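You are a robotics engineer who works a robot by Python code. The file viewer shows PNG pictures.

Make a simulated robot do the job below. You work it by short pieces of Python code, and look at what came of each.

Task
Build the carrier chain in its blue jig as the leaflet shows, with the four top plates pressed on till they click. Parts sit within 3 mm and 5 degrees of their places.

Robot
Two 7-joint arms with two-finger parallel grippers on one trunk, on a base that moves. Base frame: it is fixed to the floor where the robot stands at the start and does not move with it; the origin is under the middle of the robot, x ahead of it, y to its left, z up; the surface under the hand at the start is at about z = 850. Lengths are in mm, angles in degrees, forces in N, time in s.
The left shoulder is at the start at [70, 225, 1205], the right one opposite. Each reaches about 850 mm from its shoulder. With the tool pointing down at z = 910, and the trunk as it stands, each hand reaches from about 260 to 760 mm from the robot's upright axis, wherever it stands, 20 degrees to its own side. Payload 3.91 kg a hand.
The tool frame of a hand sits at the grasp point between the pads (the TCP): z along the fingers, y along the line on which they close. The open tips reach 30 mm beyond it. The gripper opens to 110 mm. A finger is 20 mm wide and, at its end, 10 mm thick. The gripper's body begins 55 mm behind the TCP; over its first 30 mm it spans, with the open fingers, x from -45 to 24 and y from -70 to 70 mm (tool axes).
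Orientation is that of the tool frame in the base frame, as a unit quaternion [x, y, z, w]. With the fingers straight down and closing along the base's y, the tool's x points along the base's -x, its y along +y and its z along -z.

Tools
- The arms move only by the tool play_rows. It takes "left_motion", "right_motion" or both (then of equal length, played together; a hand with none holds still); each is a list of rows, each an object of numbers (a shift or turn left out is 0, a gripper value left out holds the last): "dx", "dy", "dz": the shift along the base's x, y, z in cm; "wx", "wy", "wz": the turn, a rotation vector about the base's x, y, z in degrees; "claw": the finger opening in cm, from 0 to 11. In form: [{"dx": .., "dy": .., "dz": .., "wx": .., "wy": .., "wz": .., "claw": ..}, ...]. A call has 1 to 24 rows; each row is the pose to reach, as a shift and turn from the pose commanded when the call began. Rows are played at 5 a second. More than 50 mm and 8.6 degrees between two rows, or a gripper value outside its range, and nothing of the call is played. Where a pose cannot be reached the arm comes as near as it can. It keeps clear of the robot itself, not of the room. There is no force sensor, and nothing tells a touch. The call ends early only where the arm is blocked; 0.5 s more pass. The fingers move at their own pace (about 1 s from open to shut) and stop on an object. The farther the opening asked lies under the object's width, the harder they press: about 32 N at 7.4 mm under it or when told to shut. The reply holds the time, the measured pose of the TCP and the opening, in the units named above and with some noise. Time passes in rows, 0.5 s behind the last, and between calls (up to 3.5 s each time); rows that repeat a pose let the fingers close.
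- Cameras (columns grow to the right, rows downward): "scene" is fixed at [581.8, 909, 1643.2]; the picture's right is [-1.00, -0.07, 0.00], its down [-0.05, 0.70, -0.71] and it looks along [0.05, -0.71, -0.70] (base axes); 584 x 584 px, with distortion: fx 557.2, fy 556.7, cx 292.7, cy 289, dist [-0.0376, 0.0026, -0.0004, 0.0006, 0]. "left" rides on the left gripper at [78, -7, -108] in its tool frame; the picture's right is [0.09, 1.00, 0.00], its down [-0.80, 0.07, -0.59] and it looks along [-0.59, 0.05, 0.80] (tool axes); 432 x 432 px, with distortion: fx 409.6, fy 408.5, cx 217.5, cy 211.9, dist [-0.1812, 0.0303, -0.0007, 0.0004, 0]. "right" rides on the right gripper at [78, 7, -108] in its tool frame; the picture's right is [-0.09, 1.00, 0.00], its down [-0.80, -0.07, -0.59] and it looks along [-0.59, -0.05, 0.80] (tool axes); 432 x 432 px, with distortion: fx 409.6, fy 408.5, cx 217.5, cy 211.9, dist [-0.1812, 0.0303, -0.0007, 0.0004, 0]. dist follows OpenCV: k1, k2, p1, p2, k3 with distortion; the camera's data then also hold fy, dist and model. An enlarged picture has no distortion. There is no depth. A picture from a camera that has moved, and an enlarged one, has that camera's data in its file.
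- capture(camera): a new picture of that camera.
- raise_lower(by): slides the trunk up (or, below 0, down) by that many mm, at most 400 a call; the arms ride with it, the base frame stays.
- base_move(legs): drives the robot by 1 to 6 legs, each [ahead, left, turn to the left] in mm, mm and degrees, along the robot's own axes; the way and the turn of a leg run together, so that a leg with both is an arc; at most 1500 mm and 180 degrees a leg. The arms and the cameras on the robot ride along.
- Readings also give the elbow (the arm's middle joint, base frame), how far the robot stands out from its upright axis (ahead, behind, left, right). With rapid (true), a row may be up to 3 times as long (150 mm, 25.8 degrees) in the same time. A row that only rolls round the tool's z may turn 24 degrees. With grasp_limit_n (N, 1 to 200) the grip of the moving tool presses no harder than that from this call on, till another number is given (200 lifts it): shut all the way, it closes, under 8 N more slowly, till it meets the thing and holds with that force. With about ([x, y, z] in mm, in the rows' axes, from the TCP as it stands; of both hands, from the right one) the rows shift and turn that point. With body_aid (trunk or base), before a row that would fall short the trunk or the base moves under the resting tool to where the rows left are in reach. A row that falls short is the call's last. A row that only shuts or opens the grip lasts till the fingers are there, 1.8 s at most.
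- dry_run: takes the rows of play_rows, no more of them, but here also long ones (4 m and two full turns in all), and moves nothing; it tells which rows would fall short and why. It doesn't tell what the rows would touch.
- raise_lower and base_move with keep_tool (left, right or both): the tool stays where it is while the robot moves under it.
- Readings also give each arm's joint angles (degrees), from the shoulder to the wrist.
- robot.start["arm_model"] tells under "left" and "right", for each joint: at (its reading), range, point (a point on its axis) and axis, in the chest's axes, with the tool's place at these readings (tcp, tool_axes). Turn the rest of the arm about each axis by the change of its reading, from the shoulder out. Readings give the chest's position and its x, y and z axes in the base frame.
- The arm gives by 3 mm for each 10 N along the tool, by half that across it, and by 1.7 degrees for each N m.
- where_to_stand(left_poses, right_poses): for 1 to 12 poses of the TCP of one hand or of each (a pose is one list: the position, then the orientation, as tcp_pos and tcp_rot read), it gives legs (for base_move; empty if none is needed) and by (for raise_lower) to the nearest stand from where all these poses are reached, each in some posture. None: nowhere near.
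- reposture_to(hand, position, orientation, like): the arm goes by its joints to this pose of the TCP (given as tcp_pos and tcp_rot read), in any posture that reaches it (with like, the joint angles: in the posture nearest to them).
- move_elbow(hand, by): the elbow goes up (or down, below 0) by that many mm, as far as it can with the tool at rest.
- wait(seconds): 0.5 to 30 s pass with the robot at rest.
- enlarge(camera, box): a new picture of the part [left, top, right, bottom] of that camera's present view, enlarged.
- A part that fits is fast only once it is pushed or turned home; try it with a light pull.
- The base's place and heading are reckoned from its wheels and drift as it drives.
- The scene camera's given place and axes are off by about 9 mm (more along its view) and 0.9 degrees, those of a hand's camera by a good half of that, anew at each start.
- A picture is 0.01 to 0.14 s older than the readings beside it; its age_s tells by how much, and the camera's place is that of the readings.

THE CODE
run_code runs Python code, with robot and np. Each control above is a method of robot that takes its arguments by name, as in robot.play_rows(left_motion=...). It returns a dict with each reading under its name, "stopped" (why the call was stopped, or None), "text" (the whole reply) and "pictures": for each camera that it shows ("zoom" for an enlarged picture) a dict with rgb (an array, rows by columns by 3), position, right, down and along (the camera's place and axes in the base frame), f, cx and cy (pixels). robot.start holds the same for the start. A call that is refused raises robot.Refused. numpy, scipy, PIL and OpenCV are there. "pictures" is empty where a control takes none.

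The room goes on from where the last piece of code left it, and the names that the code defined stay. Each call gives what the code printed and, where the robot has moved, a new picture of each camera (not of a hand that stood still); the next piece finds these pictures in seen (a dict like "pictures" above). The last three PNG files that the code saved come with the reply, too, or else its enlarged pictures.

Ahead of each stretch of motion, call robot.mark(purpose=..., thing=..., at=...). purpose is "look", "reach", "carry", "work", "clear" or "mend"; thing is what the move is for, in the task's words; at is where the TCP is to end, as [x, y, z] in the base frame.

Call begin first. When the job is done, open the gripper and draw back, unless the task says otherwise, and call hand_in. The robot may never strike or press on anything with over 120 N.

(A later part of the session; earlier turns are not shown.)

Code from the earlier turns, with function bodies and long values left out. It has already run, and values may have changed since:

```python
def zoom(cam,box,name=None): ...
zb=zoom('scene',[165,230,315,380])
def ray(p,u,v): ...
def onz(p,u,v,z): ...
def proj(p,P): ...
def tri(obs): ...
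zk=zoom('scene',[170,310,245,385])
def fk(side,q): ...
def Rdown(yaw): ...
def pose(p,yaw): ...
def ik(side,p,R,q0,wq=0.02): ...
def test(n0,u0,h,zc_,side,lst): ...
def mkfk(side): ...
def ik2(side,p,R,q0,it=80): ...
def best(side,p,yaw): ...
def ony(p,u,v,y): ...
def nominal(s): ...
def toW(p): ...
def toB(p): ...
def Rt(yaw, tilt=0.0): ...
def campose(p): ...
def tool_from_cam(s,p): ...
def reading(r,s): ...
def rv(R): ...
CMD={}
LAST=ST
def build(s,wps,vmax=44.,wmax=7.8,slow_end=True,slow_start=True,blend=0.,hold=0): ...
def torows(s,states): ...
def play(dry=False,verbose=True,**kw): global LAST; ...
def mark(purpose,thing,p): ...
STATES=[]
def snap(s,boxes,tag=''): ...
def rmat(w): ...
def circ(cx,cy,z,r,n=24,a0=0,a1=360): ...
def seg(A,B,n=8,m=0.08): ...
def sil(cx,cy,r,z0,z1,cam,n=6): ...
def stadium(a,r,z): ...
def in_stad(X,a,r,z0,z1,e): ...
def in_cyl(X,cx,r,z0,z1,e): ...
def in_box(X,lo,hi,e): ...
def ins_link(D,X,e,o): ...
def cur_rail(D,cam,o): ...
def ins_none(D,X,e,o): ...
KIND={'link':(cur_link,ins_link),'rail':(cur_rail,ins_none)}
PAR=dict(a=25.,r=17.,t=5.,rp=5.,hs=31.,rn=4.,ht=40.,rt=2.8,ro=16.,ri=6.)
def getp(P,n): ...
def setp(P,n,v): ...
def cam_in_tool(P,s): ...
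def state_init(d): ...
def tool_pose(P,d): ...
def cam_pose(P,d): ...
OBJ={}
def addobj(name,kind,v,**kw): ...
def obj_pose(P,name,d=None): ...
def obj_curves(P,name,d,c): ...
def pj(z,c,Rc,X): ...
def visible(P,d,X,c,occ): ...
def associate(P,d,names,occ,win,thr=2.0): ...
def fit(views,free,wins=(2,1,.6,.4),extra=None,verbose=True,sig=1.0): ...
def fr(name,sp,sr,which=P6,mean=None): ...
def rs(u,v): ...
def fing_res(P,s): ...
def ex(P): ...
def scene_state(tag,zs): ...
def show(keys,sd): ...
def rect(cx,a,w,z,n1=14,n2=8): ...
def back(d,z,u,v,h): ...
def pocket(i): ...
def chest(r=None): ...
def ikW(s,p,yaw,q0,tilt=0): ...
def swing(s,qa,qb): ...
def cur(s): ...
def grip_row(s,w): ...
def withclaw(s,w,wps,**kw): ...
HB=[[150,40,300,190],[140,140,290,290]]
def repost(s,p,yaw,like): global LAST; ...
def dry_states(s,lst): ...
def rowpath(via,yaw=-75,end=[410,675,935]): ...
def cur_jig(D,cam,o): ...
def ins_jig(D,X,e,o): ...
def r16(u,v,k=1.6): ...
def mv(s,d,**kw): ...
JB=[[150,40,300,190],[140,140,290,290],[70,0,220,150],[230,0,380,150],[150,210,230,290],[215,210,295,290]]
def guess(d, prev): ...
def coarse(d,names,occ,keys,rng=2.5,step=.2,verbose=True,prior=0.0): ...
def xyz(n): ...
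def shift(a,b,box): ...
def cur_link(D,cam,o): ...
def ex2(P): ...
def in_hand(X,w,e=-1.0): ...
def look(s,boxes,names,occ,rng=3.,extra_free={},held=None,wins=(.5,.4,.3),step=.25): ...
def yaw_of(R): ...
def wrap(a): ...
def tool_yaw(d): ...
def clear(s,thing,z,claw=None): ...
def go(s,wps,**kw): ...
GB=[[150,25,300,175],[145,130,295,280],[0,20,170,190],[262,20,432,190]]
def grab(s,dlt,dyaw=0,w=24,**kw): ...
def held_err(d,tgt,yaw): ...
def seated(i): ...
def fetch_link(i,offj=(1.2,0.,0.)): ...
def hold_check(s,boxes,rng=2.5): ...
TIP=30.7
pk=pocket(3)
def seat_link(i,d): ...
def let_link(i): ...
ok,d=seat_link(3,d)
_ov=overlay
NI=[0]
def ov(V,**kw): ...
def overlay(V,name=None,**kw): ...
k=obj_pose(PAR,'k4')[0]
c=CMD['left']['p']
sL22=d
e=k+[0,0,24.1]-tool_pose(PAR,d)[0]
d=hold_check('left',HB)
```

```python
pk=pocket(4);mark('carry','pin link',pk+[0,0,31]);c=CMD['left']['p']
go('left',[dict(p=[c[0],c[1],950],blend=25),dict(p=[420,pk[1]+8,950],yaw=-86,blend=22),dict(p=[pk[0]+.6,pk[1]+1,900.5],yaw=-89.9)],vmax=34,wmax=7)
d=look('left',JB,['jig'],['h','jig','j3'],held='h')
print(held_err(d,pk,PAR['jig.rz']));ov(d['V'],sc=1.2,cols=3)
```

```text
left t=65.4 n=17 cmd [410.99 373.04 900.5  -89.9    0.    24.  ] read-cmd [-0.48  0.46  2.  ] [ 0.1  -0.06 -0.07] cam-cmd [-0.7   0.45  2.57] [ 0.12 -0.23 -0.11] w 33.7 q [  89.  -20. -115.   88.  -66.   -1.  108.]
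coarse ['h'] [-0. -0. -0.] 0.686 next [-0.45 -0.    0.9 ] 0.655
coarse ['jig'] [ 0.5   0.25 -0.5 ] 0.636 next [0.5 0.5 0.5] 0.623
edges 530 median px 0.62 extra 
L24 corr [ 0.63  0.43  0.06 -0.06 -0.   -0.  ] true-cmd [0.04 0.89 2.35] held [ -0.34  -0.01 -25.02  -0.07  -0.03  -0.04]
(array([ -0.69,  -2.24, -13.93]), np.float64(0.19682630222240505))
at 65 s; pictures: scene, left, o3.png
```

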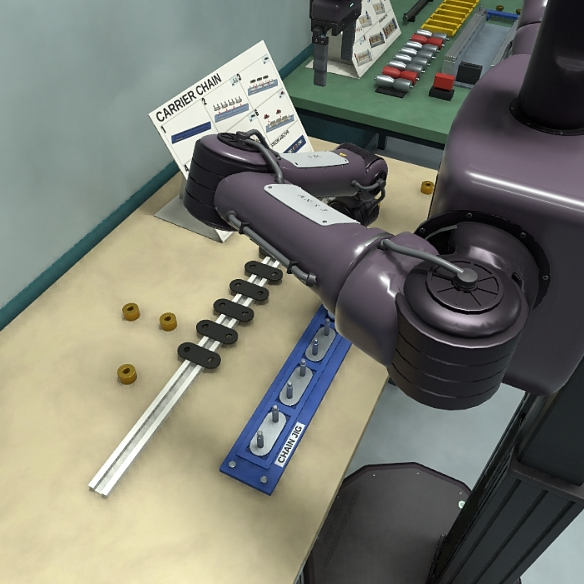

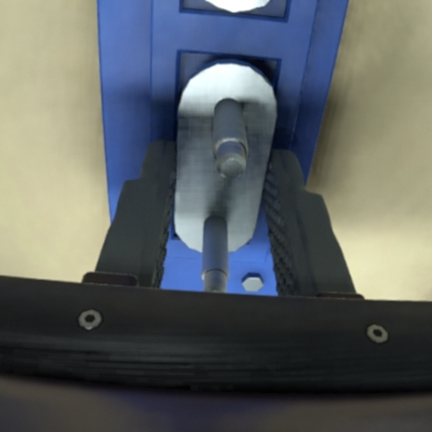

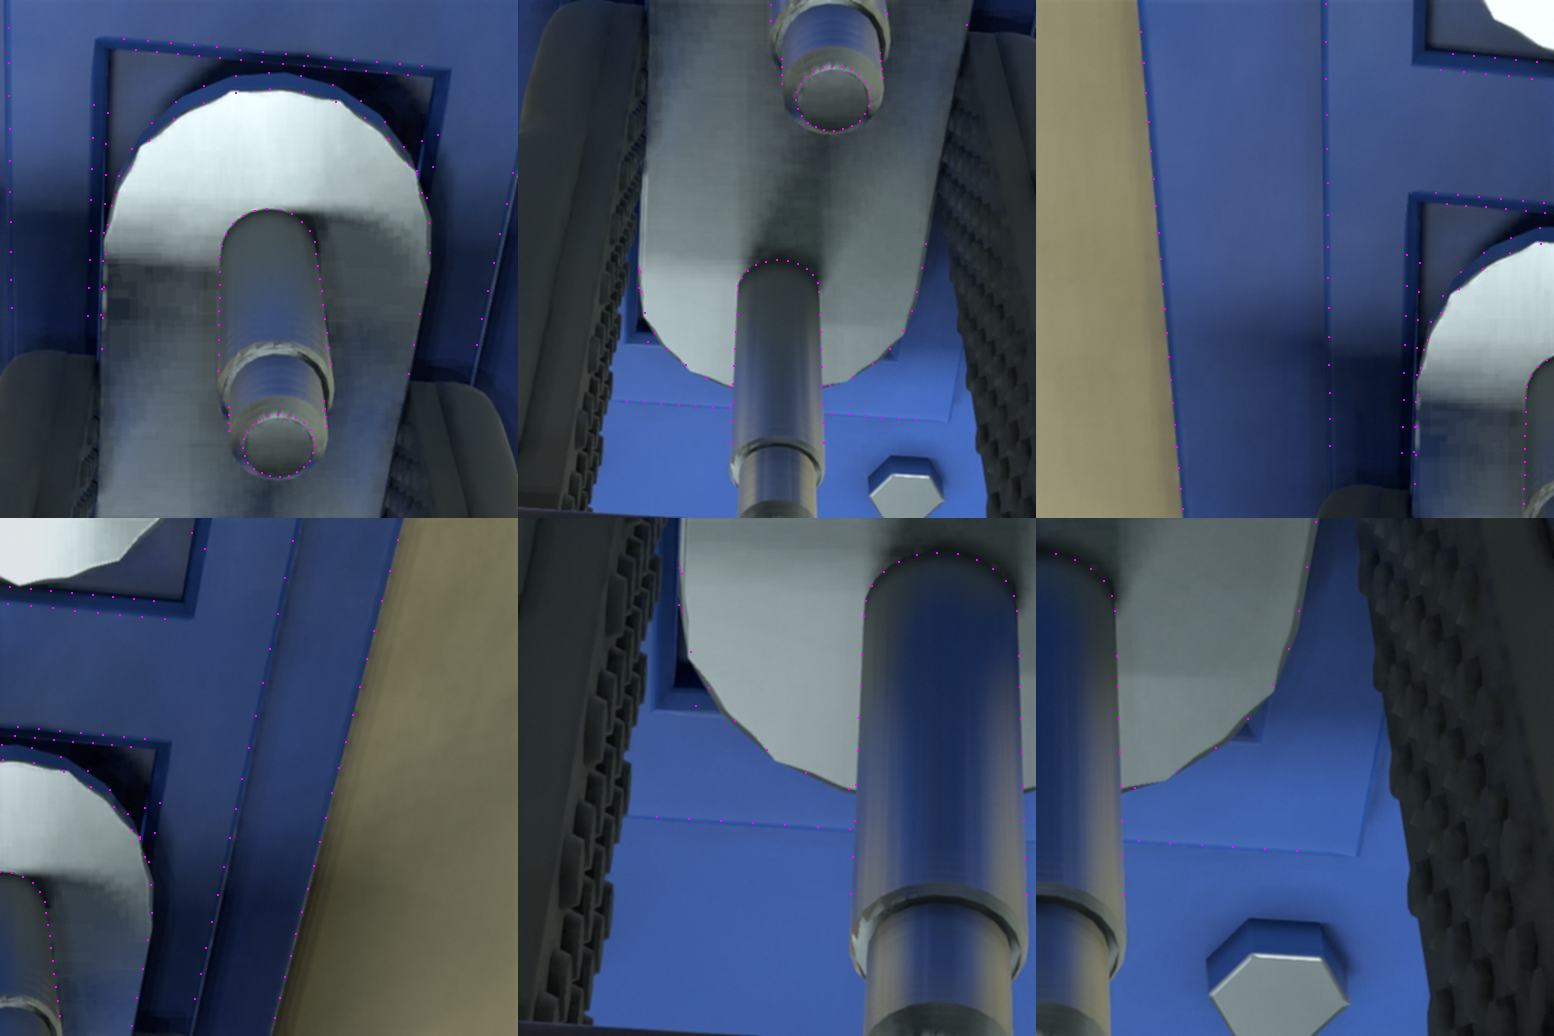

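```python
ok,d=seat_link(4,d);print(ok)
```

```text
left t=66.2 n=2 cmd [410.3  371.29 892.16 -89.7    0.    24.  ] read-cmd [-0.18 -0.01  2.04] [ 0.    0.   -0.27] cam-cmd [-0.32  0.02  2.91] [ 0.03 -0.04 -0.38] w 33.7 q [  86.  -19. -113.   86.  -68.   -3.  106.]
coarse ['h'] [-0. -0. -0.] 0.699 next [-0.3  -0.    1.05] 0.671
coarse ['jig'] [ 0.25 -0.5   0.25] 0.66 next [ 0.25 -0.75 -0.75] 0.61
edges 543 median px 0.55 extra 
L25 corr [ 0.4  -0.37  0.55 -0.05  0.01 -0.01] true-cmd [ 0.15 -0.36  3.02] held [ -0.36   0.02 -25.03  -0.01   0.02  -0.06]
err [-0.08  1.26 -6.24] 0.2607049191946089
False
at 66 s; pictures: scene, left, o4.png
```

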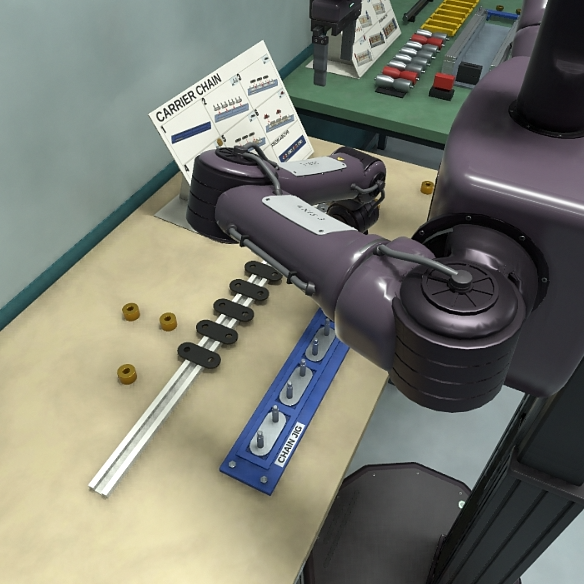

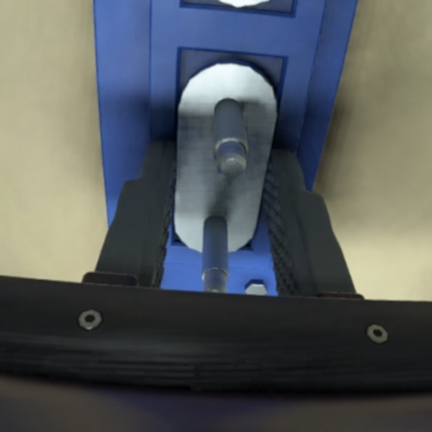

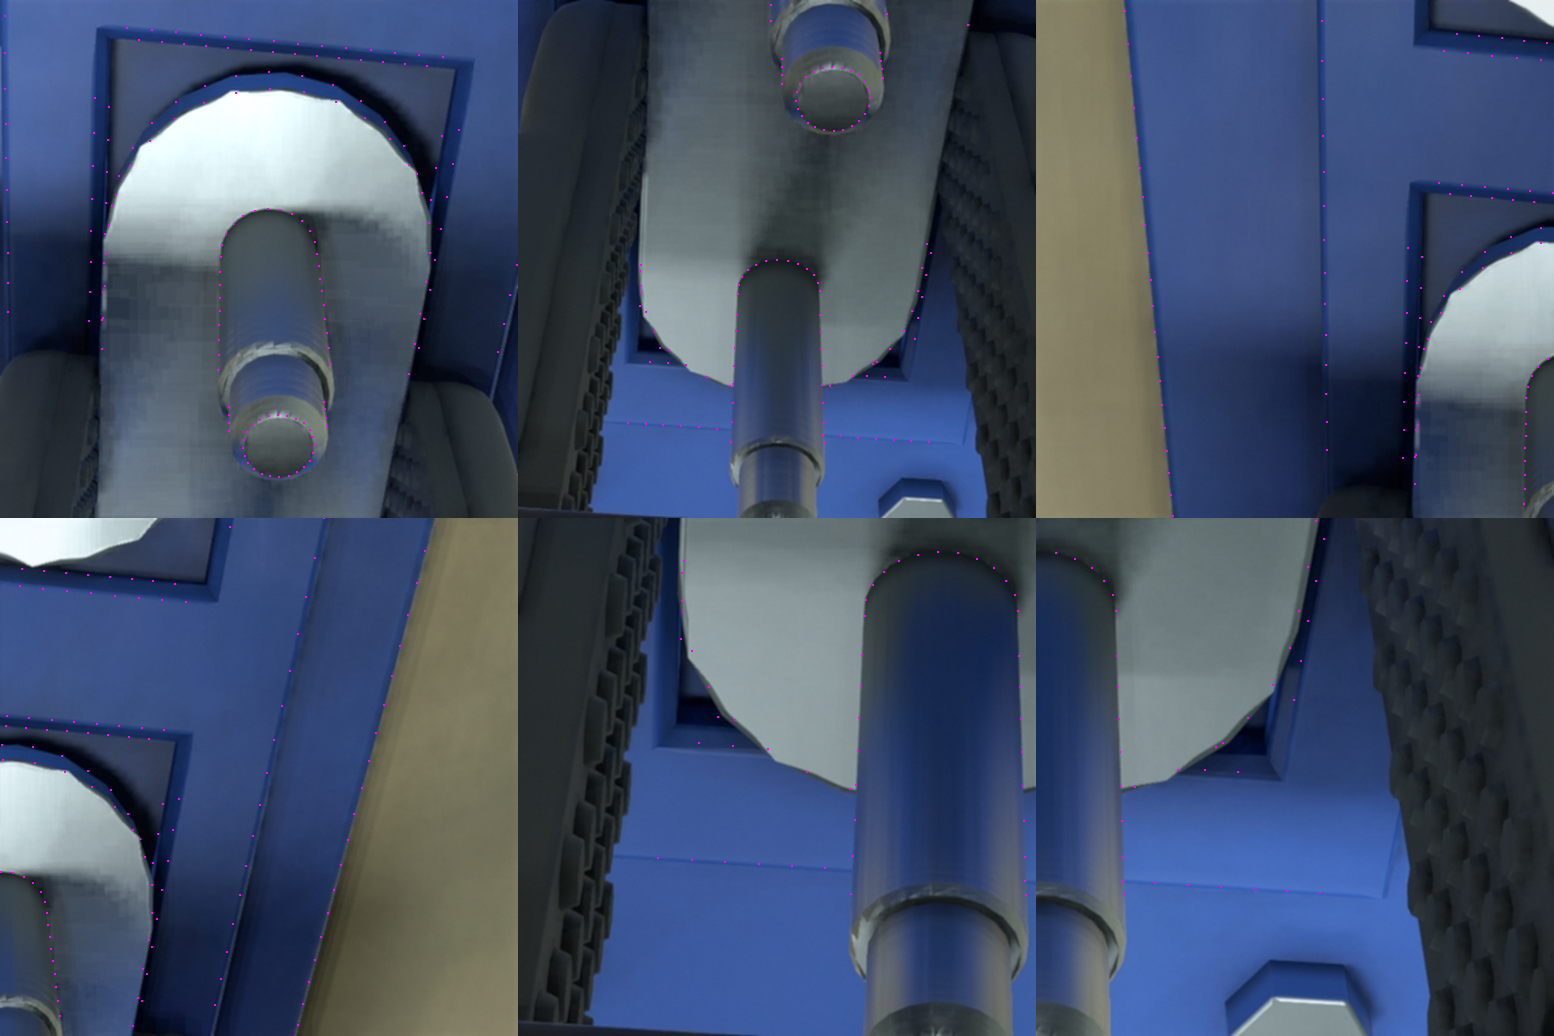

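```python
play(left=[mv('left',[0,1.2,-.2],yaw=.15)])
d=look('left',JB,['jig'],['h','jig','j3'],held='h');e,ey=held_err(d,pocket(4)+[0,.5,0],PAR['jig.rz']);print('err',e,ey)
if np.abs(e[:2]).max()<.85: ok,d=let_link(4)
```

```text
left t=66.4 n=1 cmd [410.3  372.49 891.96 -89.55   0.    24.  ] read-cmd [-0.09 -1.18  2.24] [ 0.   0.  -0.1] cam-cmd [ 0.52 -2.39  2.49] [-0.11  0.04 -0.12] w 33.7 q [  86.  -19. -113.   86.  -68.   -3.  106.]
coarse ['h'] [-0. -0. -0.] 0.7 next [-0.3  -0.    1.05] 0.671
coarse ['jig'] [0.   0.25 1.  ] 0.65 next [0. 0. 0.] 0.632
edges 538 median px 0.55 extra 
L26 corr [ 0.03  0.25  0.9  -0.03 -0.   -0.01] true-cmd [ 0.25 -1.53  3.27] held [ -0.37   0.02 -25.02   0.01   0.03  -0.07]
err [-0.17  1.24 -6.3 ] -0.09737618853591812
at 66 s; pictures: scene, 433_zoom.png, 434_zoom.png, 435_zoom.png
```

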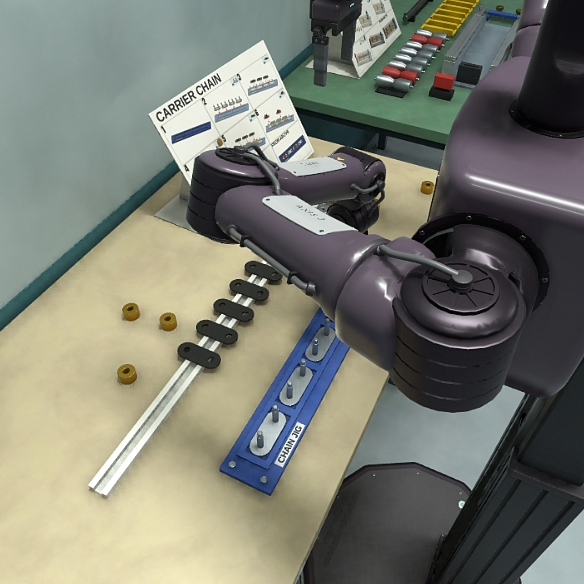

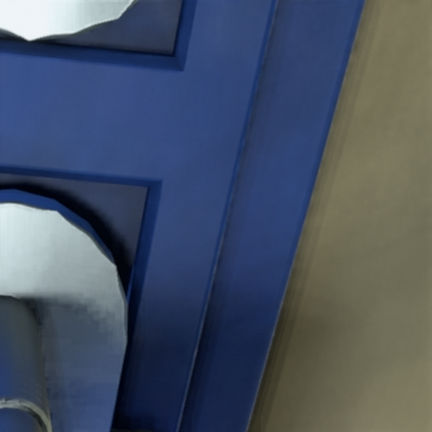

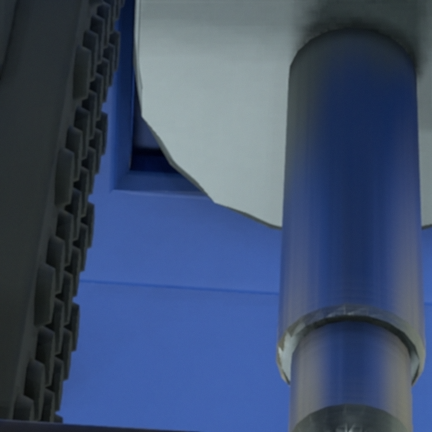

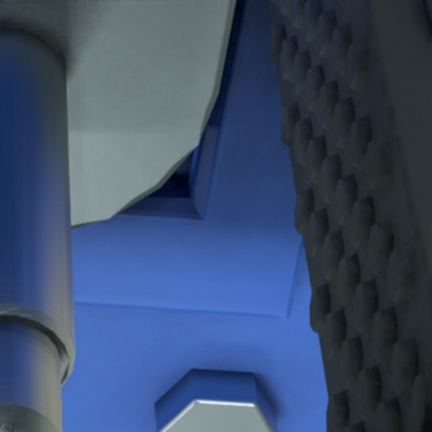

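```python
print(LAST['text'][:200])
d=look('left',JB,['jig'],['h','jig','j3'],held='h');e,ey=held_err(d,pocket(4)+[0,.5,0],PAR['jig.rz']);print('err',e,ey,d['pc'],STATES[-2]['pc'],d['full']['age_s'])
ov(d['V'],sc=1.2,sel=[0,1])
```

```text
time: 66.4
left_tcp_pos: [520.1, 188.8, 894.2]
left_tcp_rot: [0.828, 0.56, 0.0, 0.0]
left_gripper_width: 33.7
left_joint angles: [85.5, -19.1, -113.4, 86.2, -67.7, -3.1, 105.9]
left_elbow: [671.5, 409
coarse ['h'] [-0. -0. -0.] 0.7 next [-0.3  -0.    1.05] 0.67
coarse ['jig'] [0.   0.25 1.  ] 0.649 next [0. 0. 0.] 0.632
edges 541 median px 0.54 extra 
L27 corr [ 0.03  0.25  0.91 -0.03 -0.   -0.02] true-cmd [ 0.25 -1.53  3.28] held [ -0.37   0.03 -25.02   0.02   0.04  -0.07]
err [-0.17  1.24 -6.31] -0.08940104030392604 [410.81 370.1  894.44] [410.81 370.1  894.44] 0.018
at 66 s; pictures: o5.png
```

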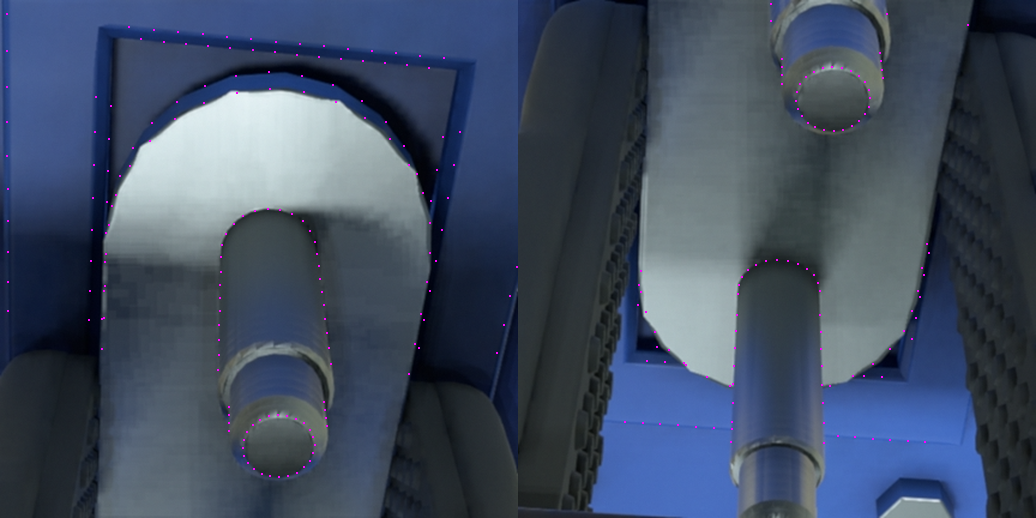

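```python
LAST=robot.wait(seconds=.5)
d=look('left',JB,['jig'],['h','jig','j3'],held='h');e,ey=held_err(d,pocket(4)+[0,.5,0],PAR['jig.rz']);print('err',e,ey)
if np.abs(e[:2]).max()<.85: ok,d=let_link(4)
```

```text
coarse ['h'] [-0. -0. -0.] 0.699 next [-0.3  -0.    1.05] 0.668
coarse ['jig'] [0.   0.25 0.5 ] 0.657 next [ 0.   0.  -0.5] 0.63
edges 538 median px 0.51 extra 
L28 corr [ 0.08  0.24  0.54 -0.04  0.   -0.  ] true-cmd [ 0.23 -1.54  3.22] held [ -0.37   0.02 -25.02  -0.     0.04  -0.06]
err [-0.14  1.25 -6.26] -0.2309639508845862
at 67 s; pictures: scene, 449_zoom.png, 450_zoom.png, 451_zoom.png
```

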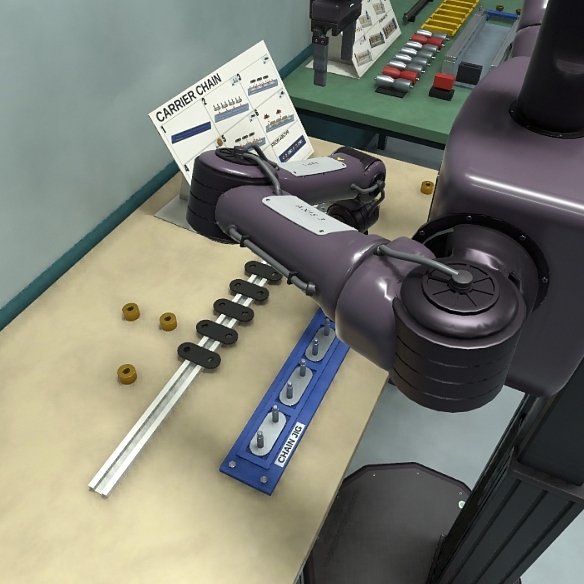

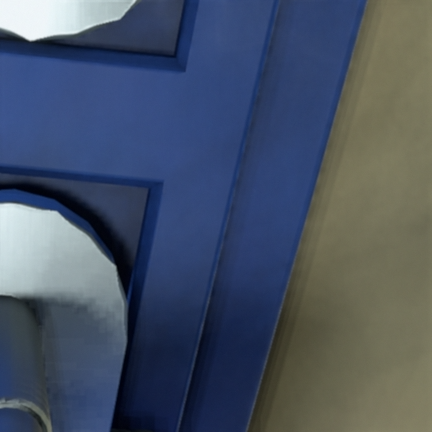

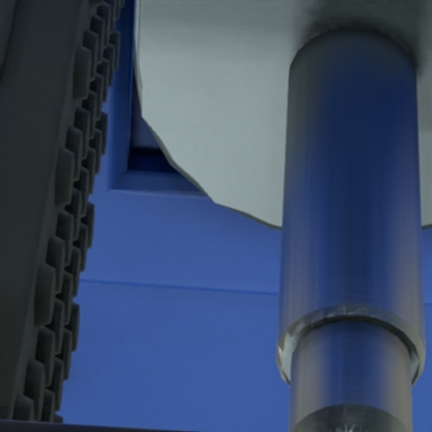

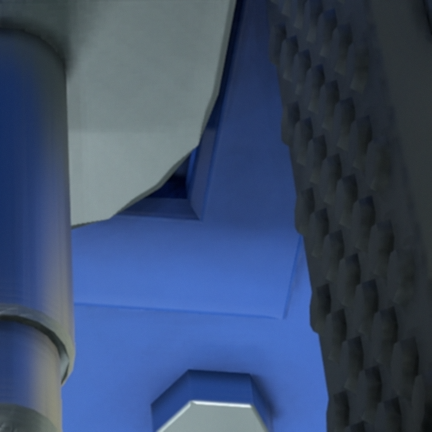

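```python
k_=mv('left',[-.1,0,1.0],yaw=-.15);play(left=[k_,k_,k_])
d=look('left',JB,['jig'],['h','jig','j3'],held='h');e,ey=held_err(d,pocket(4)+[0,.5,0],PAR['jig.rz']);print('err',e,ey)
if np.abs(e[:2]).max()<.9: ok,d=let_link(4)
```

```text
left t=67.6 n=3 cmd [410.2  372.49 892.96 -89.7    0.    24.  ] read-cmd [ 0.4  -0.8   1.94] [-0.1   0.06  0.21] cam-cmd [-0.53 -0.74  2.64] [ 0.01 -0.07  0.18] w 33.7 q [  86.  -19. -113.   86.  -68.   -3.  106.]
coarse ['h'] [-0. -0. -0.] 0.697 next [-0.3  -0.    1.05] 0.667
coarse ['jig'] [ 0.   -0.25 -0.5 ] 0.649 next [0.  0.  0.5] 0.606
edges 555 median px 0.6 extra 
L29 corr [ 0.18 -0.07 -0.07 -0.04 -0.   -0.03] true-cmd [ 0.12 -0.84  2.23] held [ -0.36   0.01 -25.04  -0.01   0.03  -0.05]
err [ 0.06  0.56 -6.24] -0.2449233113713376
left t=68.4 n=1 cmd [410.2  372.49 892.96 -89.7    0.    44.  ] read-cmd [ 0.41 -0.04  1.24] [-0.1   0.06  0.21] cam-cmd [ 1.14 -1.42  1.88] [-0.03  0.01  0.06] w 44.4 q [  86.  -19. -113.   86.  -68.   -3.  106.]
coarse ['jig'] [-0.5  0.5  0. ] 0.659 next [-0.5   0.75  1.  ] 0.628
edges 372 median px 1.12 extra 
L30 corr [-0.4   0.72  0.46 -0.04  0.01  0.02] true-cmd [ 0.38 -0.01  2.02]
coarse ['j4'] [-0.8 -0.4 -0.4] 0.691 next [-0.4  0.5 -0.1] 0.675
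edges 352 median px 0.5 extra 
seat [-0.04  0.23  2.2 ] [-0.08  0.08 90.37]
at 68 s; pictures: scene, left
```

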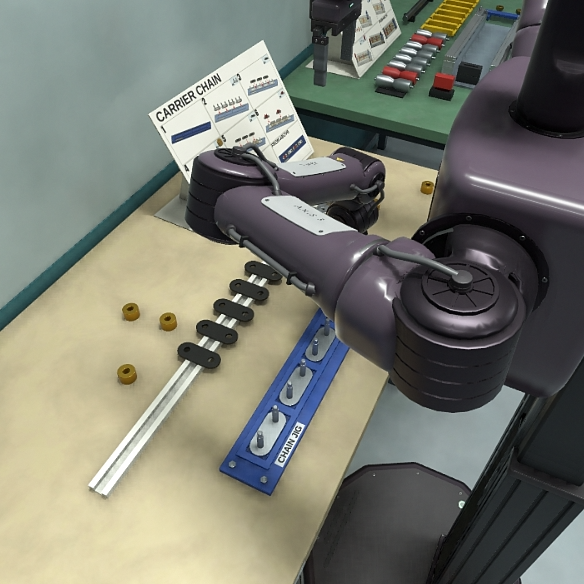

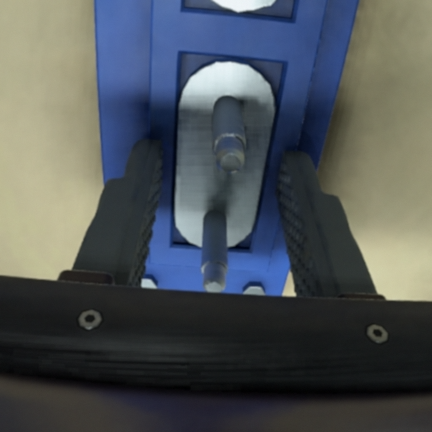

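```python
PAR.update(tb=5.5,rbk=16.8,rc=6.3,rh=5.4,hc=.9)
def cur_black(D,cam,o):
    a=D['a'];C=stadium(a,D['rbk'],-.5)+stadium(a,D['rbk'],-D['tb']+.5)
    for x in(a,-a): C+=[circ(x,0,0,D['rc'],28),circ(x,0,-D['hc'],D['rh'],28),circ(x,0,-D['tb']+D['hc'],D['rh'],28)]
    return C
def holes(X,a,rh,hc,t,e):
    return np.hypot(np.abs(X[...,0])-a,X[...,1])<rh+e+np.clip(X[...,2]+hc,0,None)+np.clip(-t+hc-X[...,2],0,None)
def ins_black(D,X,e,o): return in_stad(X,D['a'],D['rbk']-.1,-D['tb']+.3,0,e)&~holes(X,D['a'],D['rh'],D['hc'],D['tb'],e+.1)&((X[...,2]<-.5)|in_stad(X,D['a'],D['rbk']-.6,-1,0,e))
KIND['black']=(cur_black,ins_black)
def rackpos(u): return 589.89+(652.68-u)*np.radians(.23)
BS=[f'b{i}' for i in range(1,7)]
for i,n in enumerate(BS):
    u=652.68-60*(i+1);addobj(n,'black',[rackpos(u),u,0,0,0,.23],zkey=('zr','tb'))
sSb=scene_state('S',[zk,zb]);OBJ['rail'].update(u0=270,u1=860)
V=[(sL22,['b1','k4','rail'],['b1','k4','b2']),(sSb,BS+['rail'],BS+['k4'])]
free={**fr('L22.',.5,.05),**fr('S.',1,.05),**{k:(None,1) for k in('tb','rbk','rc','rh','hc')}}
for n in BS:free.update(fr(n+'.',.5,.3,('x','y','rz')))
sd=fit(V,free,wins=(1,.7,.5,.35));show(free,sd)
ov(V[:1],sc=1.35,sel=[2,4,5]);ov(V[1:],sc=2)
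```

```text
edges 2864 median px 0.2 extra 
L22.x=0.16±0.04 L22.y=-0.58±0.02 L22.z=-1.21±0.08 L22.rx=0.06±0.03 L22.ry=0.05±0.03 L22.rz=-0.04±0.02 S.x=-9.18±0.49 S.y=-0.44±0.50 S.z=0.84±0.63 S.rx=0.41±0.03 S.ry=0.99±0.04 S.rz=-0.01±0.02 tb=5.04±0.05 rbk=16.97±0.02 rc=6.22±0.02 rh=5.47±0.02 hc=0.84±0.04 b1.x=590.42±0.03 b1.y=592.56±0.05 b1.rz=0.22±0.05 b2.x=590.62±0.04 b2.y=532.50±0.07 b2.rz=0.19±0.07 b3.x=590.89±0.06 b3.y=472.45±0.09 b3.rz=0.18±0.11 b4.x=591.18±0.08 b4.y=412.33±0.13 b4.rz=0.19±0.15 b5.x=591.42±0.09 b5.y=352.27±0.17 b5.rz=0.16±0.15 b6.x=591.61±0.11 b6.y=292.25±0.21 b6.rz=0.16±0.16
at 68 s; pictures: o7.png, o8.png
```

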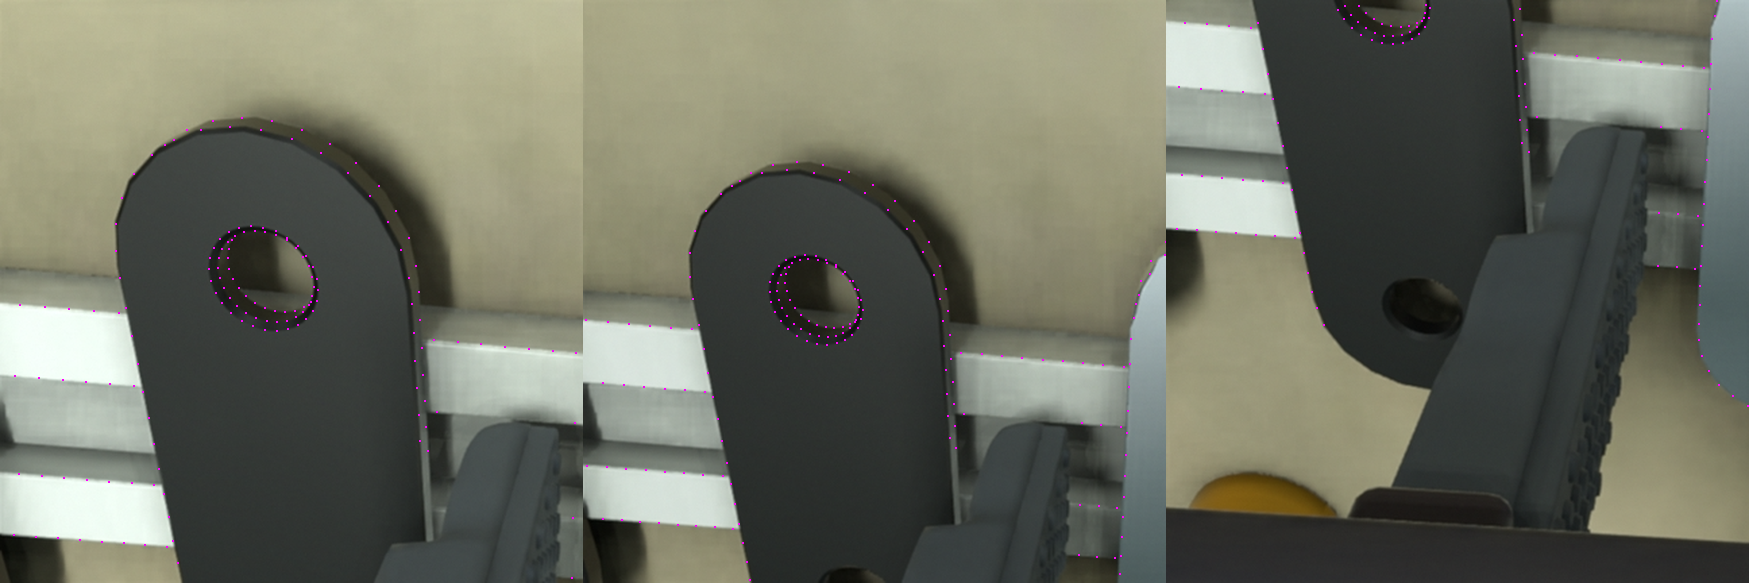

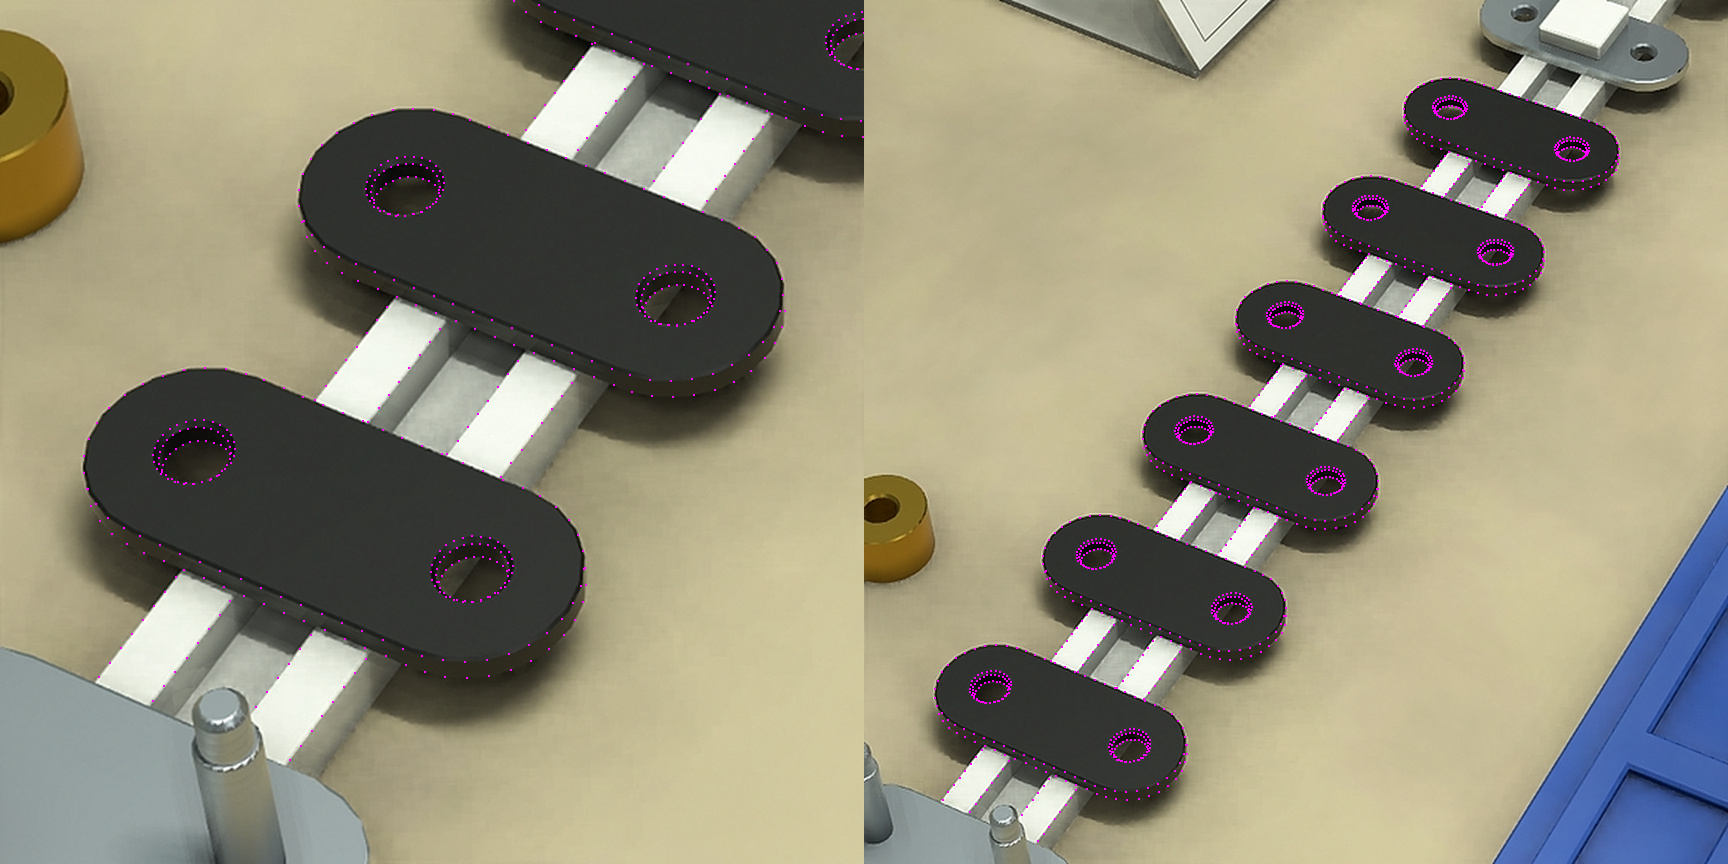

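```python
PAR['tb']=5.0
def reach_plate(s,n,thing,nb=(),off=(0,0,0),boxes=None,claw=44,zv=950):
    k,R=obj_pose(PAR,n);c=CMD[s]['p'];sg=1 if s=='left' else -1
    mark('reach',thing,k+[0,0,25.5])
    a=np.array([k[0]+off[0],k[1]+off[1],0]);v=a[:2]-c[:2]
    go(s,[dict(p=[c[0]+.22*v[0],c[1]+.22*v[1],max(zv,c[2])],yaw=CMD[s]['yaw']*.8,blend=30),dict(p=[a[0],a[1],928],yaw=yaw_of(R)+.2,claw=claw,blend=18),dict(p=[a[0],a[1],900.5+off[2]])])
    OBJ['rail'].update(u0=k[1]-85,u1=k[1]+85)
    ns=[n]+list(nb)
    d=look(s,boxes or GB,ns+['rail'],ns,extra_free=fr(n+'.',.5,.3,('x','y','rz')));ov(d['V'],sc=1,cols=4)
    return d
def grip_black(s,n,d,limit=12):
    k=obj_pose(PAR,n)[0];e=k+[0,0,TIP-5-.5]-tool_pose(PAR,d)[0];ey=wrap(PAR[n+'.rz']-tool_yaw(d));print('grasp step',e,ey)
    assert np.abs(e[:2]).max()<3.5 and -13<e[2]<-5
    r=grab(s,e,ey,grasp_limit_n=limit)
    addobj('h','black',[0,0,-25.7,0,0,0],held=True)
    d=hold_check(s,HB);ov(d['V'],sc=1.2);return d
clear('left','pin link',945)
d=reach_plate('left','b1','black plate',['b2'],off=(0,1,0))
d=grip_black('left','b1',d)
```

```text
left t=69.4 n=2 cmd [410.2  372.49 945.   -89.7    0.    44.  ] read-cmd [ 0.86 -0.61  0.3 ] [0.06 0.1  0.21] cam-cmd [-0.67 -1.43  0.72] [0.13 0.04 0.12] w 44.4 q [  90.  -17. -107.   91.  -73.   -0.  109.]
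left t=72.6 n=14 cmd [590.42 593.56 900.5    0.42   0.    44.  ] read-cmd [-0.69  1.36 -0.  ] [0.09 0.13 0.1 ] cam-cmd [ 1.44  0.6  -0.33] [0.04 0.03 0.18] w 44.4 q [  87.   21. -112.   89.  -67.   -2.  159.]
coarse ['b1', 'b2', 'rail'] [ 0.75 -1.   -1.25] 0.691 next [ 0.25 -0.75 -0.25] 0.656
edges 456 median px 0.24 extra 
L31 corr [ 0.58 -0.86 -0.95 -0.01 -0.01  0.02] true-cmd [ 0.96  0.12 -1.12]
grasp step [-0.96 -1.06 -7.97] -0.43207423576390624
left t=75.8 n=4 cmd [589.46 592.5  892.53  -0.01   0.    24.  ] read-cmd [1.01 0.89 0.37] [-0.16  0.2  -0.05] cam-cmd [0.54 0.64 1.14] [-0.06  0.17 -0.12] w 33.6 q [  87.   20. -112.   88.  -66.   -2.  158.]
coarse ['h'] [-0.5 -0.1 -0.3] 0.65 next [-0.1 -0.1 -1.3] 0.596
edges 187 median px 0.27 extra 
held [ -0.48  -0.04 -26.12   0.01  -0.03   0.09]
at 76 s; pictures: scene, left, o9.png, o10.png
```

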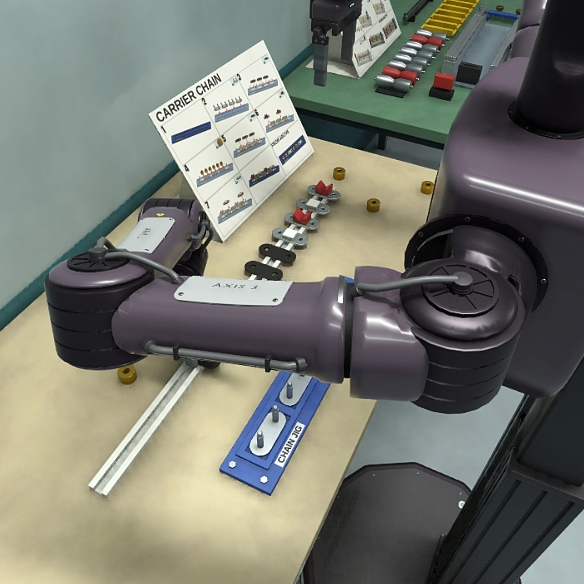

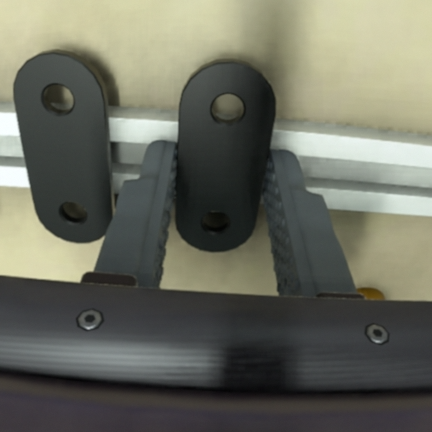

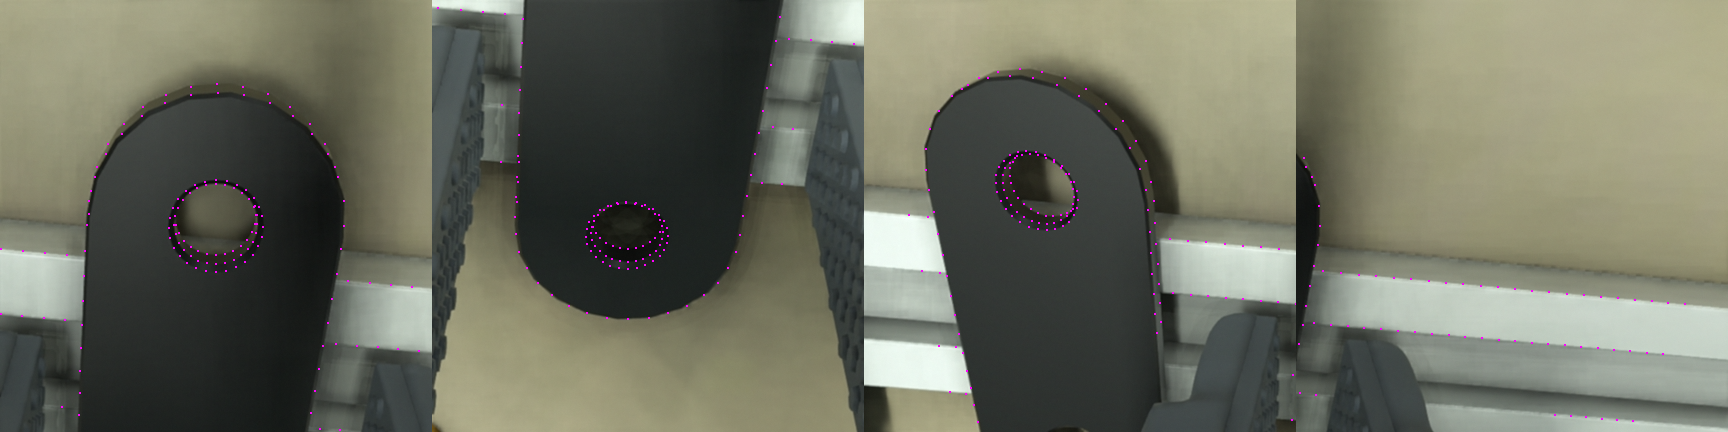

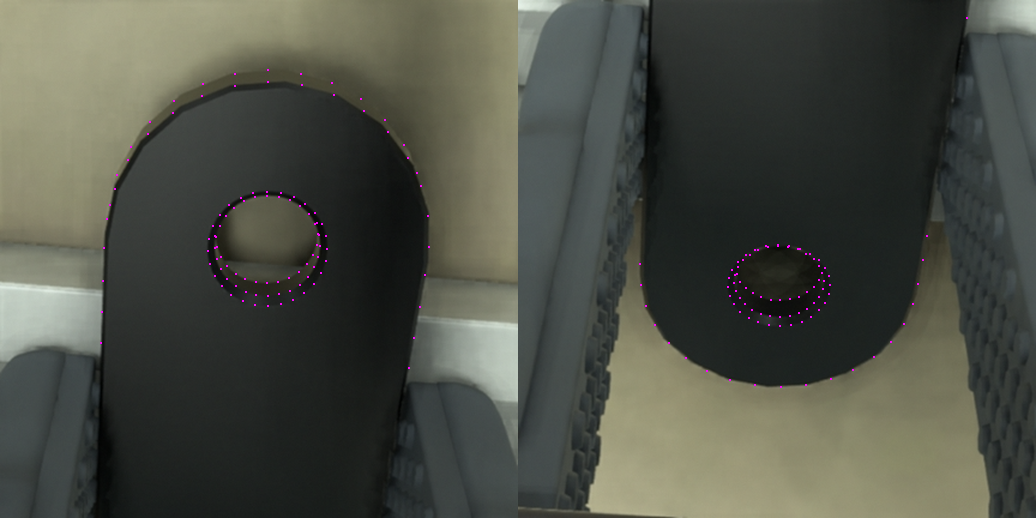

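```python
def gap(i): return (pocket(i)+pocket(i+1))/2+[0,.2,0]
PT=pocket(1)[2]+1.8+39   # pin tips
g=gap(1);mark('carry','black plate',[g[0],g[1],897]);c=CMD['left']['p']
play(left=build('left',[dict(p=[c[0],c[1],c[2]+22])],vmax=15))
d=hold_check('left',HB,1);h0=getp(PAR,'h.')
assert abs(h0[3])<1 and abs(h0[2]+26.1)<.6
go('left',[dict(p=[c[0]-10,c[1],952],yaw=-4,blend=25),dict(p=[g[0]+6,g[1],952],yaw=-88,blend=8),dict(p=[g[0]+.8,g[1],PT+4+31],yaw=-89.9)],vmax=34,wmax=7.5)
JS=['j1','j2','j3','j4']
PB=[[150,40,300,190],[140,140,290,290],[70,0,220,150],[230,0,380,150],[150,0,300,150]]
d=look('left',PB,['jig','j1','j2'],['h','jig']+JS,held='h')
print(held_err(d,g,PAR['jig.rz']));ov(d['V'],sc=1.3,cols=3)
```

```text
left t=76.9 n=3 cmd [589.46 592.5  914.53  -0.01   0.    24.  ] read-cmd [1.05 0.79 1.37] [0.18 0.27 0.06] cam-cmd [1.4  0.98 0.62] [0.14 0.27 0.01] w 33.6 q [  89.   21. -110.   90.  -69.   -1.  159.]
coarse ['h'] [-0. -0. -0.] 0.727 next [ 0.6 -0.  -1. ] 0.655
edges 194 median px 0.29 extra 
held [ -0.46  -0.03 -26.18   0.01  -0.07   0.1 ]
left t=80.2 n=14 cmd [410.49 622.23 939.7  -89.9    0.    24.  ] read-cmd [0.67 0.05 1.3 ] [-0.03  0.16 -0.23] cam-cmd [0.07 0.34 0.24] [ 0.03  0.14 -0.12] w 23.7 q [  97.   30. -119.  131.  -66.  -12.   97.]
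coarse ['h'] [0.15 0.6  0.45] 0.243 next [ 0.6   0.45 -0.6 ] 0.24
coarse ['jig', 'j1', 'j2'] [-0.25 -0.75 -0.75] 0.642 next [-0.5  0.   0. ] 0.641
edges 579 median px 0.66 extra 
L34 corr [-0.37 -0.54 -0.27  0.07 -0.1   0.07] true-cmd [ 0.   -0.35  0.5 ] held [ -0.33   0.68 -25.39   0.    -0.07   0.2 ]
(array([ -1.46,  -0.01, -50.91]), np.float64(-0.0344980254407119))
at 80 s; pictures: scene, left, o11.png
```

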